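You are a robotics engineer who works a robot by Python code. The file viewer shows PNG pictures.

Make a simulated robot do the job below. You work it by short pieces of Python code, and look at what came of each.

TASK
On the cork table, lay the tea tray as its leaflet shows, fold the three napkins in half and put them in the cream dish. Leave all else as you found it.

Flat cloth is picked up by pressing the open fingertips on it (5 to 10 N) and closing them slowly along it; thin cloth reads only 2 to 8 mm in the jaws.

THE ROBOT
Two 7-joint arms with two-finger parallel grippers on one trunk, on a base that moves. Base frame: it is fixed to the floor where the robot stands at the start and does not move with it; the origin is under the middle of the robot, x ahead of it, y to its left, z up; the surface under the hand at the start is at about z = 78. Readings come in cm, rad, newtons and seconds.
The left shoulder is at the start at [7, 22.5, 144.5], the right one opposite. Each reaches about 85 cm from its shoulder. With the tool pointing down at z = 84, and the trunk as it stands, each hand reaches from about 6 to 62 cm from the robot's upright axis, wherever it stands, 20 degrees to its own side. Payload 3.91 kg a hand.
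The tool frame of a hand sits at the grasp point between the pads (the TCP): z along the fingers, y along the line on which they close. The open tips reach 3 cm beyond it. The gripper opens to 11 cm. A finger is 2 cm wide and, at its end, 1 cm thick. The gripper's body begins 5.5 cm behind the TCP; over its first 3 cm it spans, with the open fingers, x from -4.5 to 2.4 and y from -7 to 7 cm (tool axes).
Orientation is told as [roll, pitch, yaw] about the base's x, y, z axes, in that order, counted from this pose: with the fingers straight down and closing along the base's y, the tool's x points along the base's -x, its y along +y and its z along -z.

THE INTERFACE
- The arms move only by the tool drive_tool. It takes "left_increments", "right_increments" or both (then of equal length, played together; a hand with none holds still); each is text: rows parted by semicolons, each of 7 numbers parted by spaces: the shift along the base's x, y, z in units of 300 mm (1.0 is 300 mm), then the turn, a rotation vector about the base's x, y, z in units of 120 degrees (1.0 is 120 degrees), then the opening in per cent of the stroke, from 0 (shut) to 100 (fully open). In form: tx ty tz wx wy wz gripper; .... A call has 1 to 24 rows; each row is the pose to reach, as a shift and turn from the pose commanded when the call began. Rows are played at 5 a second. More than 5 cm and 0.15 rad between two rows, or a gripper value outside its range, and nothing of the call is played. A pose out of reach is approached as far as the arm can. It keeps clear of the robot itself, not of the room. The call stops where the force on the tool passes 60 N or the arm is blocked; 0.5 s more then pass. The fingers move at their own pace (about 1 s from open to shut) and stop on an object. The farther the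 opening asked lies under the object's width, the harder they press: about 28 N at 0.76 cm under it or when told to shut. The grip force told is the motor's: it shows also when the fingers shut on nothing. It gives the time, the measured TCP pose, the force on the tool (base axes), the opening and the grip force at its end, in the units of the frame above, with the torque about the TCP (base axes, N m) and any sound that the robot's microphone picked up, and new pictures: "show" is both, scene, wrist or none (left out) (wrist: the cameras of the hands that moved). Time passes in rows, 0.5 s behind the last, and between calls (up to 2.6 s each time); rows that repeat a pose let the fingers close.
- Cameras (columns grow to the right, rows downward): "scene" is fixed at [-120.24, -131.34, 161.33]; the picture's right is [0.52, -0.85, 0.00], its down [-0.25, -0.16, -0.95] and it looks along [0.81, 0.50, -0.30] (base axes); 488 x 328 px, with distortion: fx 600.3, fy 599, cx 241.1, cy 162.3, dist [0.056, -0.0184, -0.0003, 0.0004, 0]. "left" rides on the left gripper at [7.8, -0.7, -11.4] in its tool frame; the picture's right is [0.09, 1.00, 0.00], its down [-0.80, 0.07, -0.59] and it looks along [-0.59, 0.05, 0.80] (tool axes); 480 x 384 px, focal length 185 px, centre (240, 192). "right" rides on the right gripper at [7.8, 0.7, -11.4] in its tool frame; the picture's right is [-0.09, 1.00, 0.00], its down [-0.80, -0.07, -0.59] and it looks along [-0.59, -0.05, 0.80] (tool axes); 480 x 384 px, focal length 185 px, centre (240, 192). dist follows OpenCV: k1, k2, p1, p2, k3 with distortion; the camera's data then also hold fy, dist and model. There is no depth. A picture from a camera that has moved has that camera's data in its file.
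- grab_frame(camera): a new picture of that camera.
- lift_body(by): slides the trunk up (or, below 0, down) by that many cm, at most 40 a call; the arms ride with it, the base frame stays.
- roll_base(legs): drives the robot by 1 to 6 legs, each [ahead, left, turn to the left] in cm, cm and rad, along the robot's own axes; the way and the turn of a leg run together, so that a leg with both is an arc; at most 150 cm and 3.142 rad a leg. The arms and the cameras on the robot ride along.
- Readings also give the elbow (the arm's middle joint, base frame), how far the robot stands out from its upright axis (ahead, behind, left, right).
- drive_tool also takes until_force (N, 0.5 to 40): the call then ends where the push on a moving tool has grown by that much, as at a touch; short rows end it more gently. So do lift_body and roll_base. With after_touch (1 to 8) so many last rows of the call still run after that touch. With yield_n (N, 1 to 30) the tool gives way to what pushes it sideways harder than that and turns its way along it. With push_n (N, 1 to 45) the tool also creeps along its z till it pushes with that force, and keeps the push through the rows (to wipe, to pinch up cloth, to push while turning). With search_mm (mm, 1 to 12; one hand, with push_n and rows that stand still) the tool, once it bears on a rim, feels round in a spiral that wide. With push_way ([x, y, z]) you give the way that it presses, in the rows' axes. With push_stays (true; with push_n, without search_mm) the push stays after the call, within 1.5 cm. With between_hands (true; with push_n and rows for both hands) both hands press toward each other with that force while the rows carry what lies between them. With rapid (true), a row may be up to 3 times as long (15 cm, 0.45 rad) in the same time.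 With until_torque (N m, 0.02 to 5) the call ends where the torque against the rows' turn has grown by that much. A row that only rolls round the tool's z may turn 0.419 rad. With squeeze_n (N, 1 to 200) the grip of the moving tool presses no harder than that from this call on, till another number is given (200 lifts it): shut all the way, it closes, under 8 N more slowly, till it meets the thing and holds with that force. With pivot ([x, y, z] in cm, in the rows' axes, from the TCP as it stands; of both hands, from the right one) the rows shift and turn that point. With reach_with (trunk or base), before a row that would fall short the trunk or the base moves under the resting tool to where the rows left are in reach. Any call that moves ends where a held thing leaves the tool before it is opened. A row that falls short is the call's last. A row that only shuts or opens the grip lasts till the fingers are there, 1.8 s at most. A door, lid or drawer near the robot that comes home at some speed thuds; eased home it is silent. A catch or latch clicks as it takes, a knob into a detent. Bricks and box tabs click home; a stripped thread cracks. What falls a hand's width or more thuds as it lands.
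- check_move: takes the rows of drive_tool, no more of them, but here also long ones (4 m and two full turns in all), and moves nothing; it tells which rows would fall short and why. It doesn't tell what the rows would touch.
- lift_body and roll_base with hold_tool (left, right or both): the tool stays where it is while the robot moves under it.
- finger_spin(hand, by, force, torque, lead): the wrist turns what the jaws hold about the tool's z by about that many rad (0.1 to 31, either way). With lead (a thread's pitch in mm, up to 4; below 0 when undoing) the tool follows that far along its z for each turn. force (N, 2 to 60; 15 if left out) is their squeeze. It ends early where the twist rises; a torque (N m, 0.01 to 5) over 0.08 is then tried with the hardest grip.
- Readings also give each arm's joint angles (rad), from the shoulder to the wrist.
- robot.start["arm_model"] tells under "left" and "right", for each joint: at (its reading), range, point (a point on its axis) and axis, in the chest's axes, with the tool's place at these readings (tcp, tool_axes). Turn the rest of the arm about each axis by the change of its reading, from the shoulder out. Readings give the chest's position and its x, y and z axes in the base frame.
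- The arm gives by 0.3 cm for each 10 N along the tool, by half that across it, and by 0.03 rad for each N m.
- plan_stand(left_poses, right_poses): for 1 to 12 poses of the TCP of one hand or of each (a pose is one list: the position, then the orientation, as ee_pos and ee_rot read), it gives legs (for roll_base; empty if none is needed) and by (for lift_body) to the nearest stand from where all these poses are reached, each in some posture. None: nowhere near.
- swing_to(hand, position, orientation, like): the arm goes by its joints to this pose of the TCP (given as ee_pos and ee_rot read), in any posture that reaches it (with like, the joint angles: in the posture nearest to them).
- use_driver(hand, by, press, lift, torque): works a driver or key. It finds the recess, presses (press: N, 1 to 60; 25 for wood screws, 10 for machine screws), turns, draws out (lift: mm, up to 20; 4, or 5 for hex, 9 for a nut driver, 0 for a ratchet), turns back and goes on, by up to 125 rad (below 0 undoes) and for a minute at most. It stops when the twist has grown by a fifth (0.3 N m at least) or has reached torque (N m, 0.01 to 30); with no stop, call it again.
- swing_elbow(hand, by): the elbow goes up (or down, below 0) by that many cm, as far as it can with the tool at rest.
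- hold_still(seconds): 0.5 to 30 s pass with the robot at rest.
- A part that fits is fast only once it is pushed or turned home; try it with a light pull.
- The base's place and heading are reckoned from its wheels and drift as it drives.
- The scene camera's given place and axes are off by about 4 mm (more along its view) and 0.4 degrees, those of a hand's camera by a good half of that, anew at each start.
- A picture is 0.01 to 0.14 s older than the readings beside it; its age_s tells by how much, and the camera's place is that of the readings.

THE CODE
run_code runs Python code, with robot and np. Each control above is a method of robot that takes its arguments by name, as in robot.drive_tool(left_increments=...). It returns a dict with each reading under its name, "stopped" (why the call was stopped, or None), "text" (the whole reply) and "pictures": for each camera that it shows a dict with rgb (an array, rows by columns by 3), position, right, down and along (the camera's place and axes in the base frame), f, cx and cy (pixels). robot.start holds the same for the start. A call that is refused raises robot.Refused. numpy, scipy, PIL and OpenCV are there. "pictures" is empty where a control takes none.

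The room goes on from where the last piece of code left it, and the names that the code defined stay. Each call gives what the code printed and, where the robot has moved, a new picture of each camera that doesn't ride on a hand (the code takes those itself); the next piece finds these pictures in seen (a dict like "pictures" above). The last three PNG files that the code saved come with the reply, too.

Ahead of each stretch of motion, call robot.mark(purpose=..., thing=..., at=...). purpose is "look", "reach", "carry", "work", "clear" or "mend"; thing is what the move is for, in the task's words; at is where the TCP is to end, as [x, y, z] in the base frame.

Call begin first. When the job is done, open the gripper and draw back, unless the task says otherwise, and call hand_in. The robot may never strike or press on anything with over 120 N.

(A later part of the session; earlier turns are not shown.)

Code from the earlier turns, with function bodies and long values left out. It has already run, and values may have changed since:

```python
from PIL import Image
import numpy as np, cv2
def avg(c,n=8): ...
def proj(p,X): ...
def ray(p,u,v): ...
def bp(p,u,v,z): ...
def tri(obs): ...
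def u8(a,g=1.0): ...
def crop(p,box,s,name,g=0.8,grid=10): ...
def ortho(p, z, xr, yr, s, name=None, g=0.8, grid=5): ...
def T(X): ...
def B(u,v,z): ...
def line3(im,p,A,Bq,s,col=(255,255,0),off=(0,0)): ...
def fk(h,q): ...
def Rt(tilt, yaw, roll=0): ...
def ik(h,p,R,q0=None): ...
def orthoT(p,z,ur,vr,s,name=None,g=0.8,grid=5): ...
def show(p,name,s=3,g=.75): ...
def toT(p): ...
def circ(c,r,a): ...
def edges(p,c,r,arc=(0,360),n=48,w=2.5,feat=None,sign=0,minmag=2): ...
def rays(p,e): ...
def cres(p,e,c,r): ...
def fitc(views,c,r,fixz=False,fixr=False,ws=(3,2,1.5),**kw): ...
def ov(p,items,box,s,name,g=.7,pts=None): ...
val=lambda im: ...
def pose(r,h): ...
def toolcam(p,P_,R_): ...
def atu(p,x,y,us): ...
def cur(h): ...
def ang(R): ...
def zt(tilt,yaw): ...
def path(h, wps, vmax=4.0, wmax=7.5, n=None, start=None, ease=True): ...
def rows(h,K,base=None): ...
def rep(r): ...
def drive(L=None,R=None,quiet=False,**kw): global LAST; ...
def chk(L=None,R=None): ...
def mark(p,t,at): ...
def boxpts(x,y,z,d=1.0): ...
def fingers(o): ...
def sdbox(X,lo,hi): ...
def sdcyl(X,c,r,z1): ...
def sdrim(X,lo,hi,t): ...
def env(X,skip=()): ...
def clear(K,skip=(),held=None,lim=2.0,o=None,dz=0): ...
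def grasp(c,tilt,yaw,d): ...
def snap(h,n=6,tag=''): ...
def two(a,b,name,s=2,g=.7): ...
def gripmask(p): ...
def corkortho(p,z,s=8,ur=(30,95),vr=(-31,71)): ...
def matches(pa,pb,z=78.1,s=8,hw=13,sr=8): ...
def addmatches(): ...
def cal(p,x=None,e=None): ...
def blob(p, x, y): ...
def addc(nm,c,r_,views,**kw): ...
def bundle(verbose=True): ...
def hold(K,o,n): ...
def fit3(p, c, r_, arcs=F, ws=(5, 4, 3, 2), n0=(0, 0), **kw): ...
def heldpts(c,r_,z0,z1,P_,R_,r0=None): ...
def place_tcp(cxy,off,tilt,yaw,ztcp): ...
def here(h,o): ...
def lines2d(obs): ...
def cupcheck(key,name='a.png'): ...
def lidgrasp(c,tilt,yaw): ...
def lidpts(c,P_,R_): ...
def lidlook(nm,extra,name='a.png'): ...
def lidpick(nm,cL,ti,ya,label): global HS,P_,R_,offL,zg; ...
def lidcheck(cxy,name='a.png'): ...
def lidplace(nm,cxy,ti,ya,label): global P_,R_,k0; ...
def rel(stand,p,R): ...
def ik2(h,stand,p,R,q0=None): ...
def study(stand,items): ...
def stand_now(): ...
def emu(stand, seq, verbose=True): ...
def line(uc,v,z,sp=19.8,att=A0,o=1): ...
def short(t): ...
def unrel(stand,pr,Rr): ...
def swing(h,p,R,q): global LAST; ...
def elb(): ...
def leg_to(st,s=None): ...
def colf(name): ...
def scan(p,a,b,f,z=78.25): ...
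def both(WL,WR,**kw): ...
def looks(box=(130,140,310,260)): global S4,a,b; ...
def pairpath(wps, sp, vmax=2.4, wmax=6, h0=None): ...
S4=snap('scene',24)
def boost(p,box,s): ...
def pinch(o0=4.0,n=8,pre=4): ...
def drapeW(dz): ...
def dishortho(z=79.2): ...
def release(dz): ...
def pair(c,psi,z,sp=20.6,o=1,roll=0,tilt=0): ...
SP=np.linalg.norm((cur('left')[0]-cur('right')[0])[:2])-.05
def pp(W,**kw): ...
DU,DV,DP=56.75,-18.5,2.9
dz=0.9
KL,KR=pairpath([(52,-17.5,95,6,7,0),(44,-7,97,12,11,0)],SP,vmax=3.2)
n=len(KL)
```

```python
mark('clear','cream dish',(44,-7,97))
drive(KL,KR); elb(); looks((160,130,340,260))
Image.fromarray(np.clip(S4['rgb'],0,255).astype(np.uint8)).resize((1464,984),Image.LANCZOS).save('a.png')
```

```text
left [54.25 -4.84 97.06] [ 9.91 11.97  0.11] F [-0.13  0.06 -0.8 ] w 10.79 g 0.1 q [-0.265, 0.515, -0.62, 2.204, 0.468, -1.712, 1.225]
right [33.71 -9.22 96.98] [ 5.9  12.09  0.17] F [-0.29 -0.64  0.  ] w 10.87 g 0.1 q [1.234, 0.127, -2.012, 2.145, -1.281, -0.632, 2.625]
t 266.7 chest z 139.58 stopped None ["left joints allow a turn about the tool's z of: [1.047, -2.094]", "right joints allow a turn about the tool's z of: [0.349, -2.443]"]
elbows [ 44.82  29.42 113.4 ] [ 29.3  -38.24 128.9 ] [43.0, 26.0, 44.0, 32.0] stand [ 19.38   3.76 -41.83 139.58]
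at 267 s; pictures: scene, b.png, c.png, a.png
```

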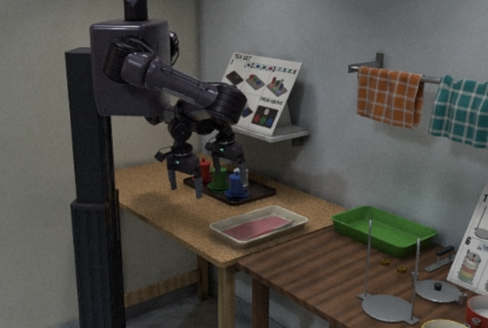

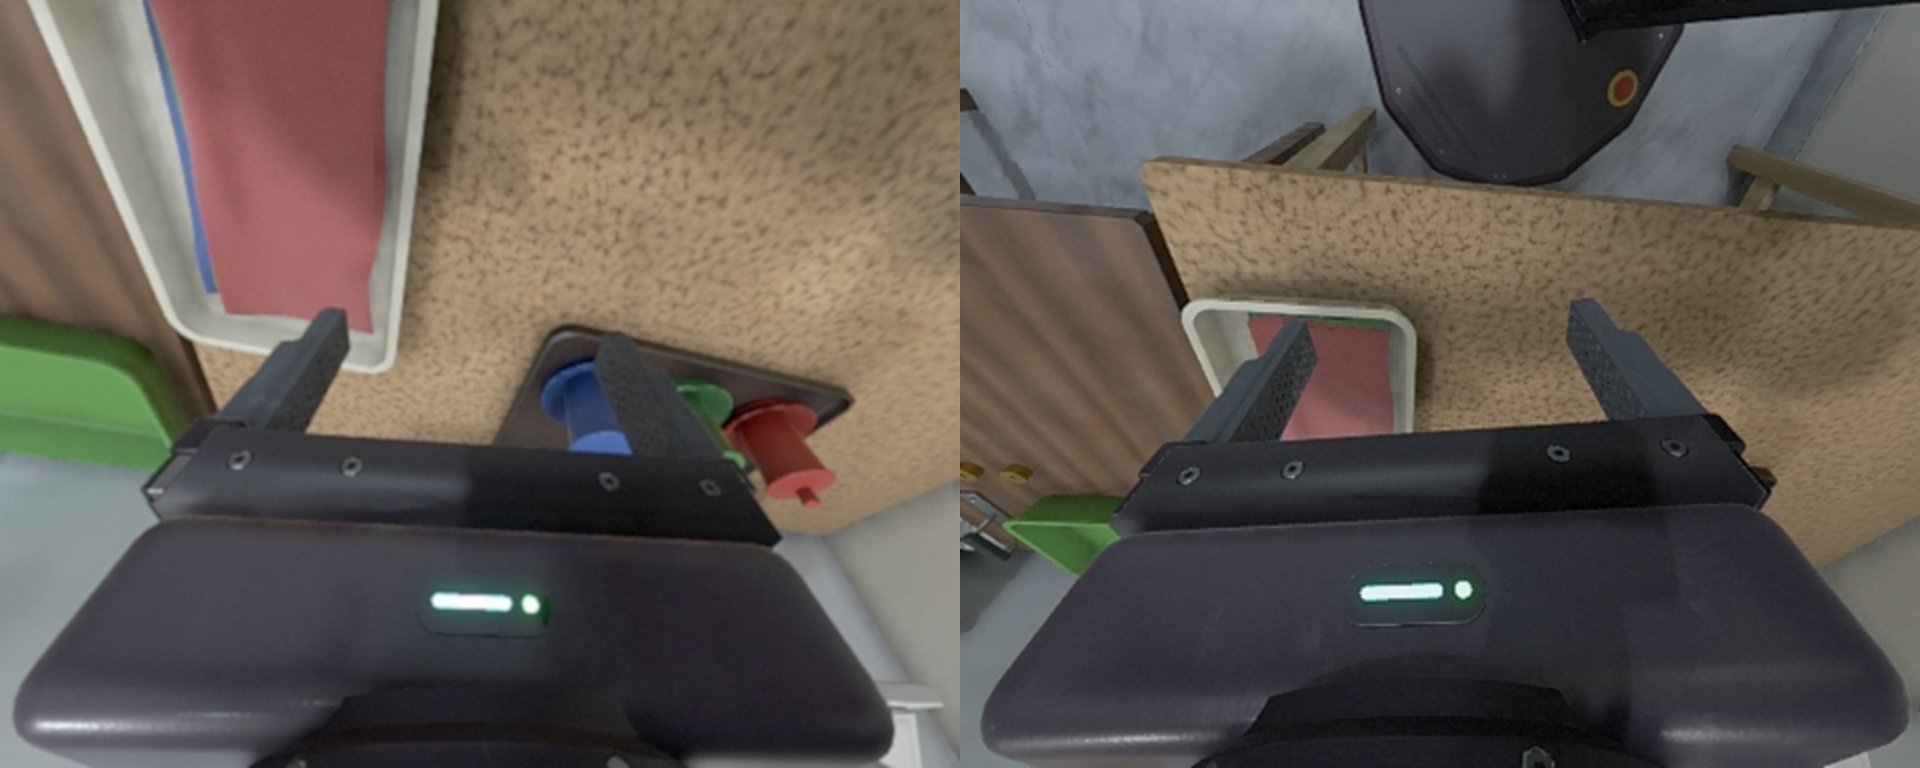

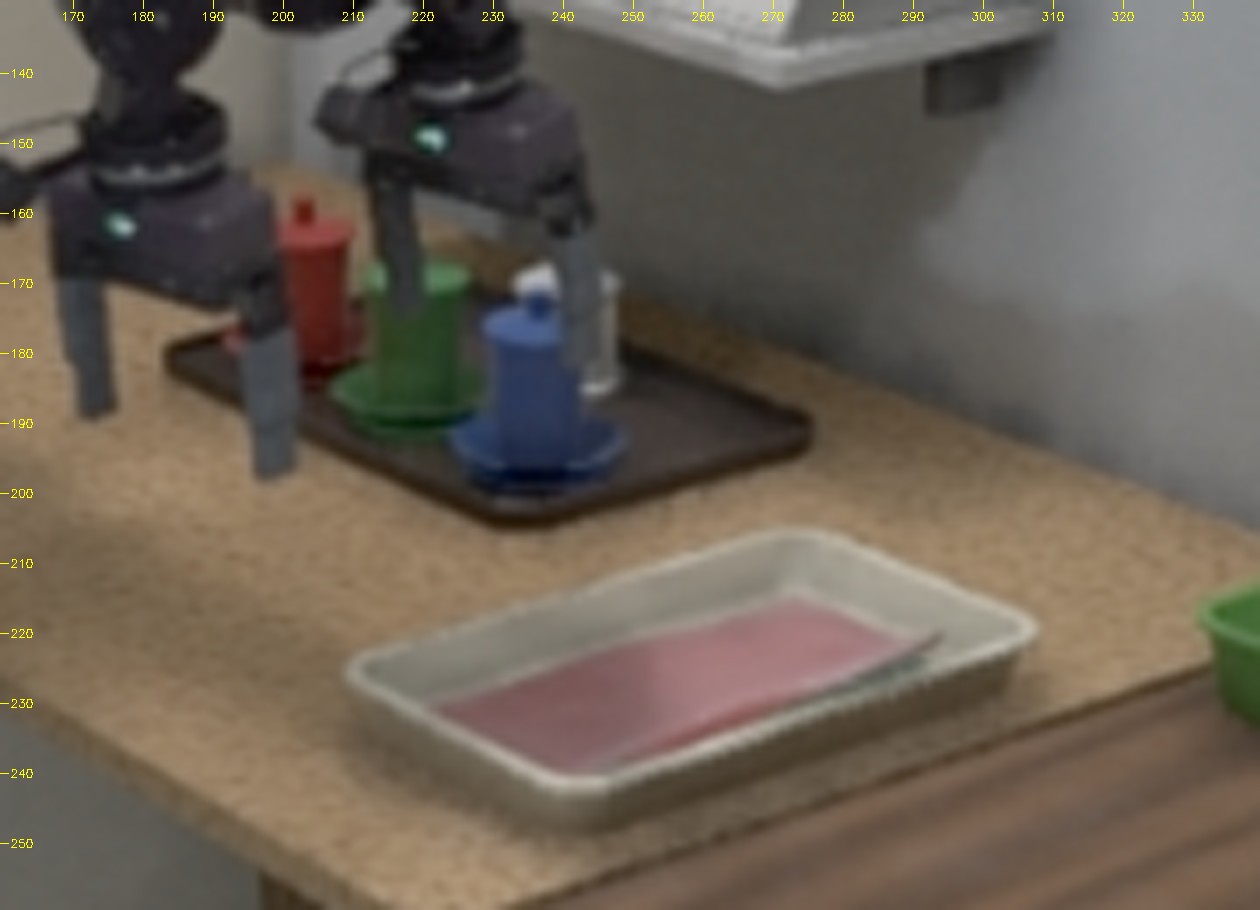

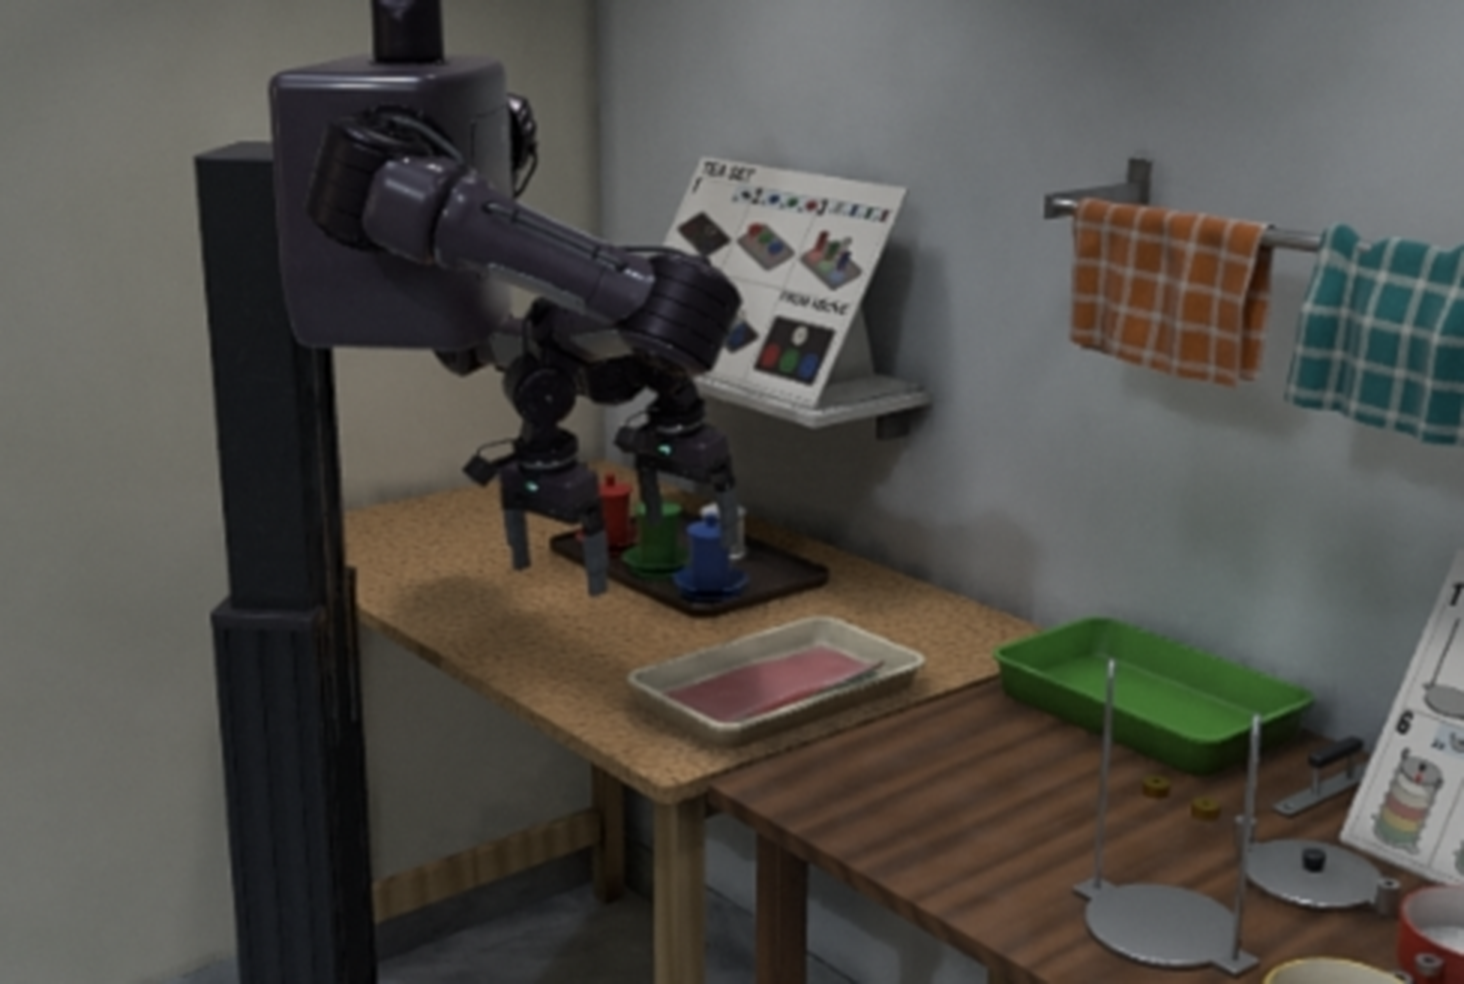

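```python
st=robot.start['pictures']['scene']['rgb'] if 'scene' in robot.start.get('pictures',{}) else None
print(None if st is None else st.shape)
if st is not None:
    A=np.clip(st,0,255).astype(np.uint8); Bn=np.clip(S4['rgb'],0,255).astype(np.uint8)
    Image.fromarray(np.vstack([A,Bn])).resize((976,1312),Image.LANCZOS).save('a.png')
```

```text
(328, 488, 3)
at 267 s; pictures: a.png
```

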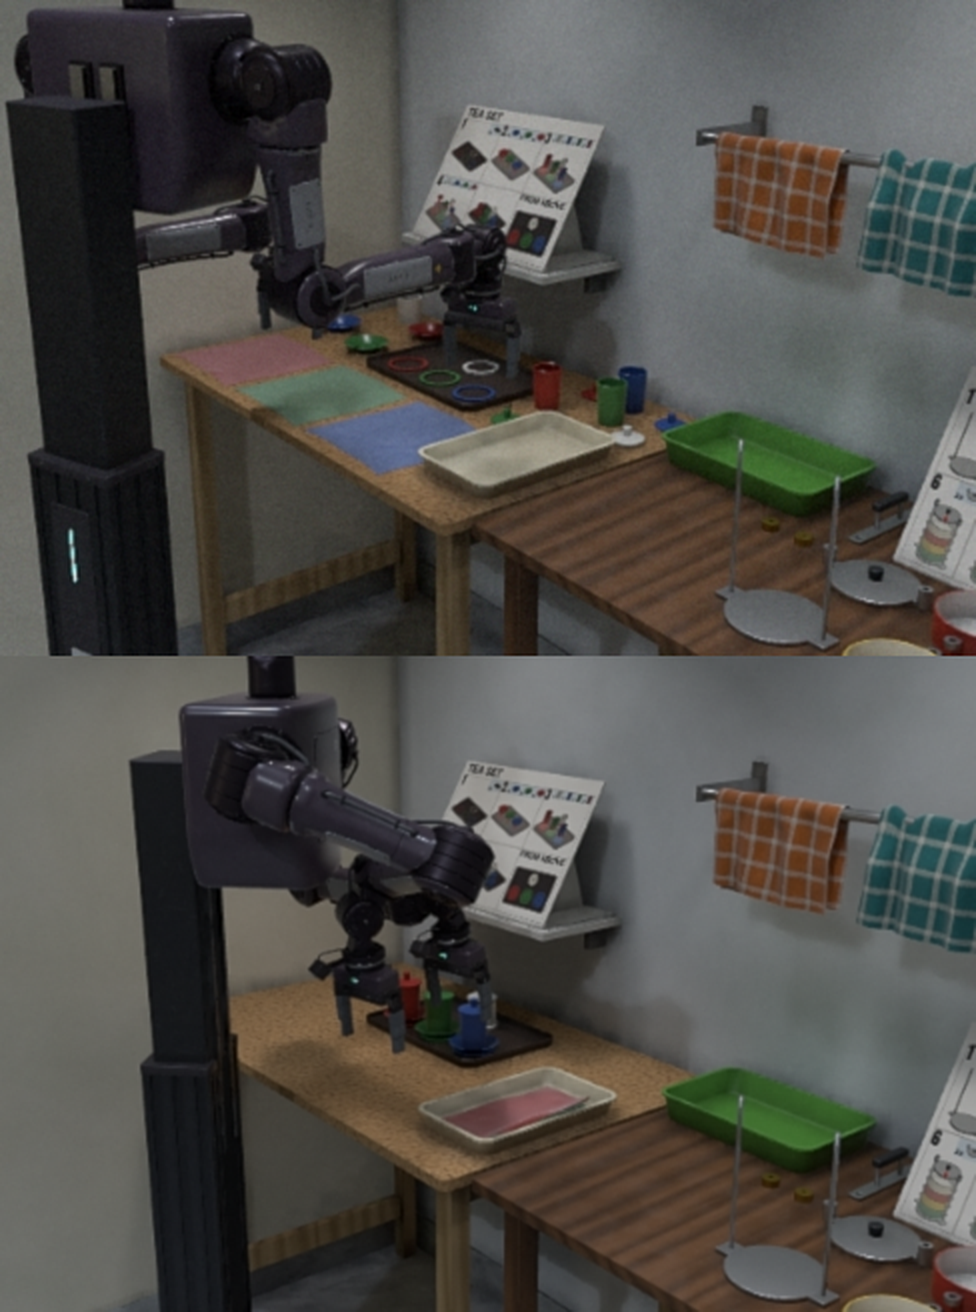

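Request:
hand_in()

```text
Handed in.
```

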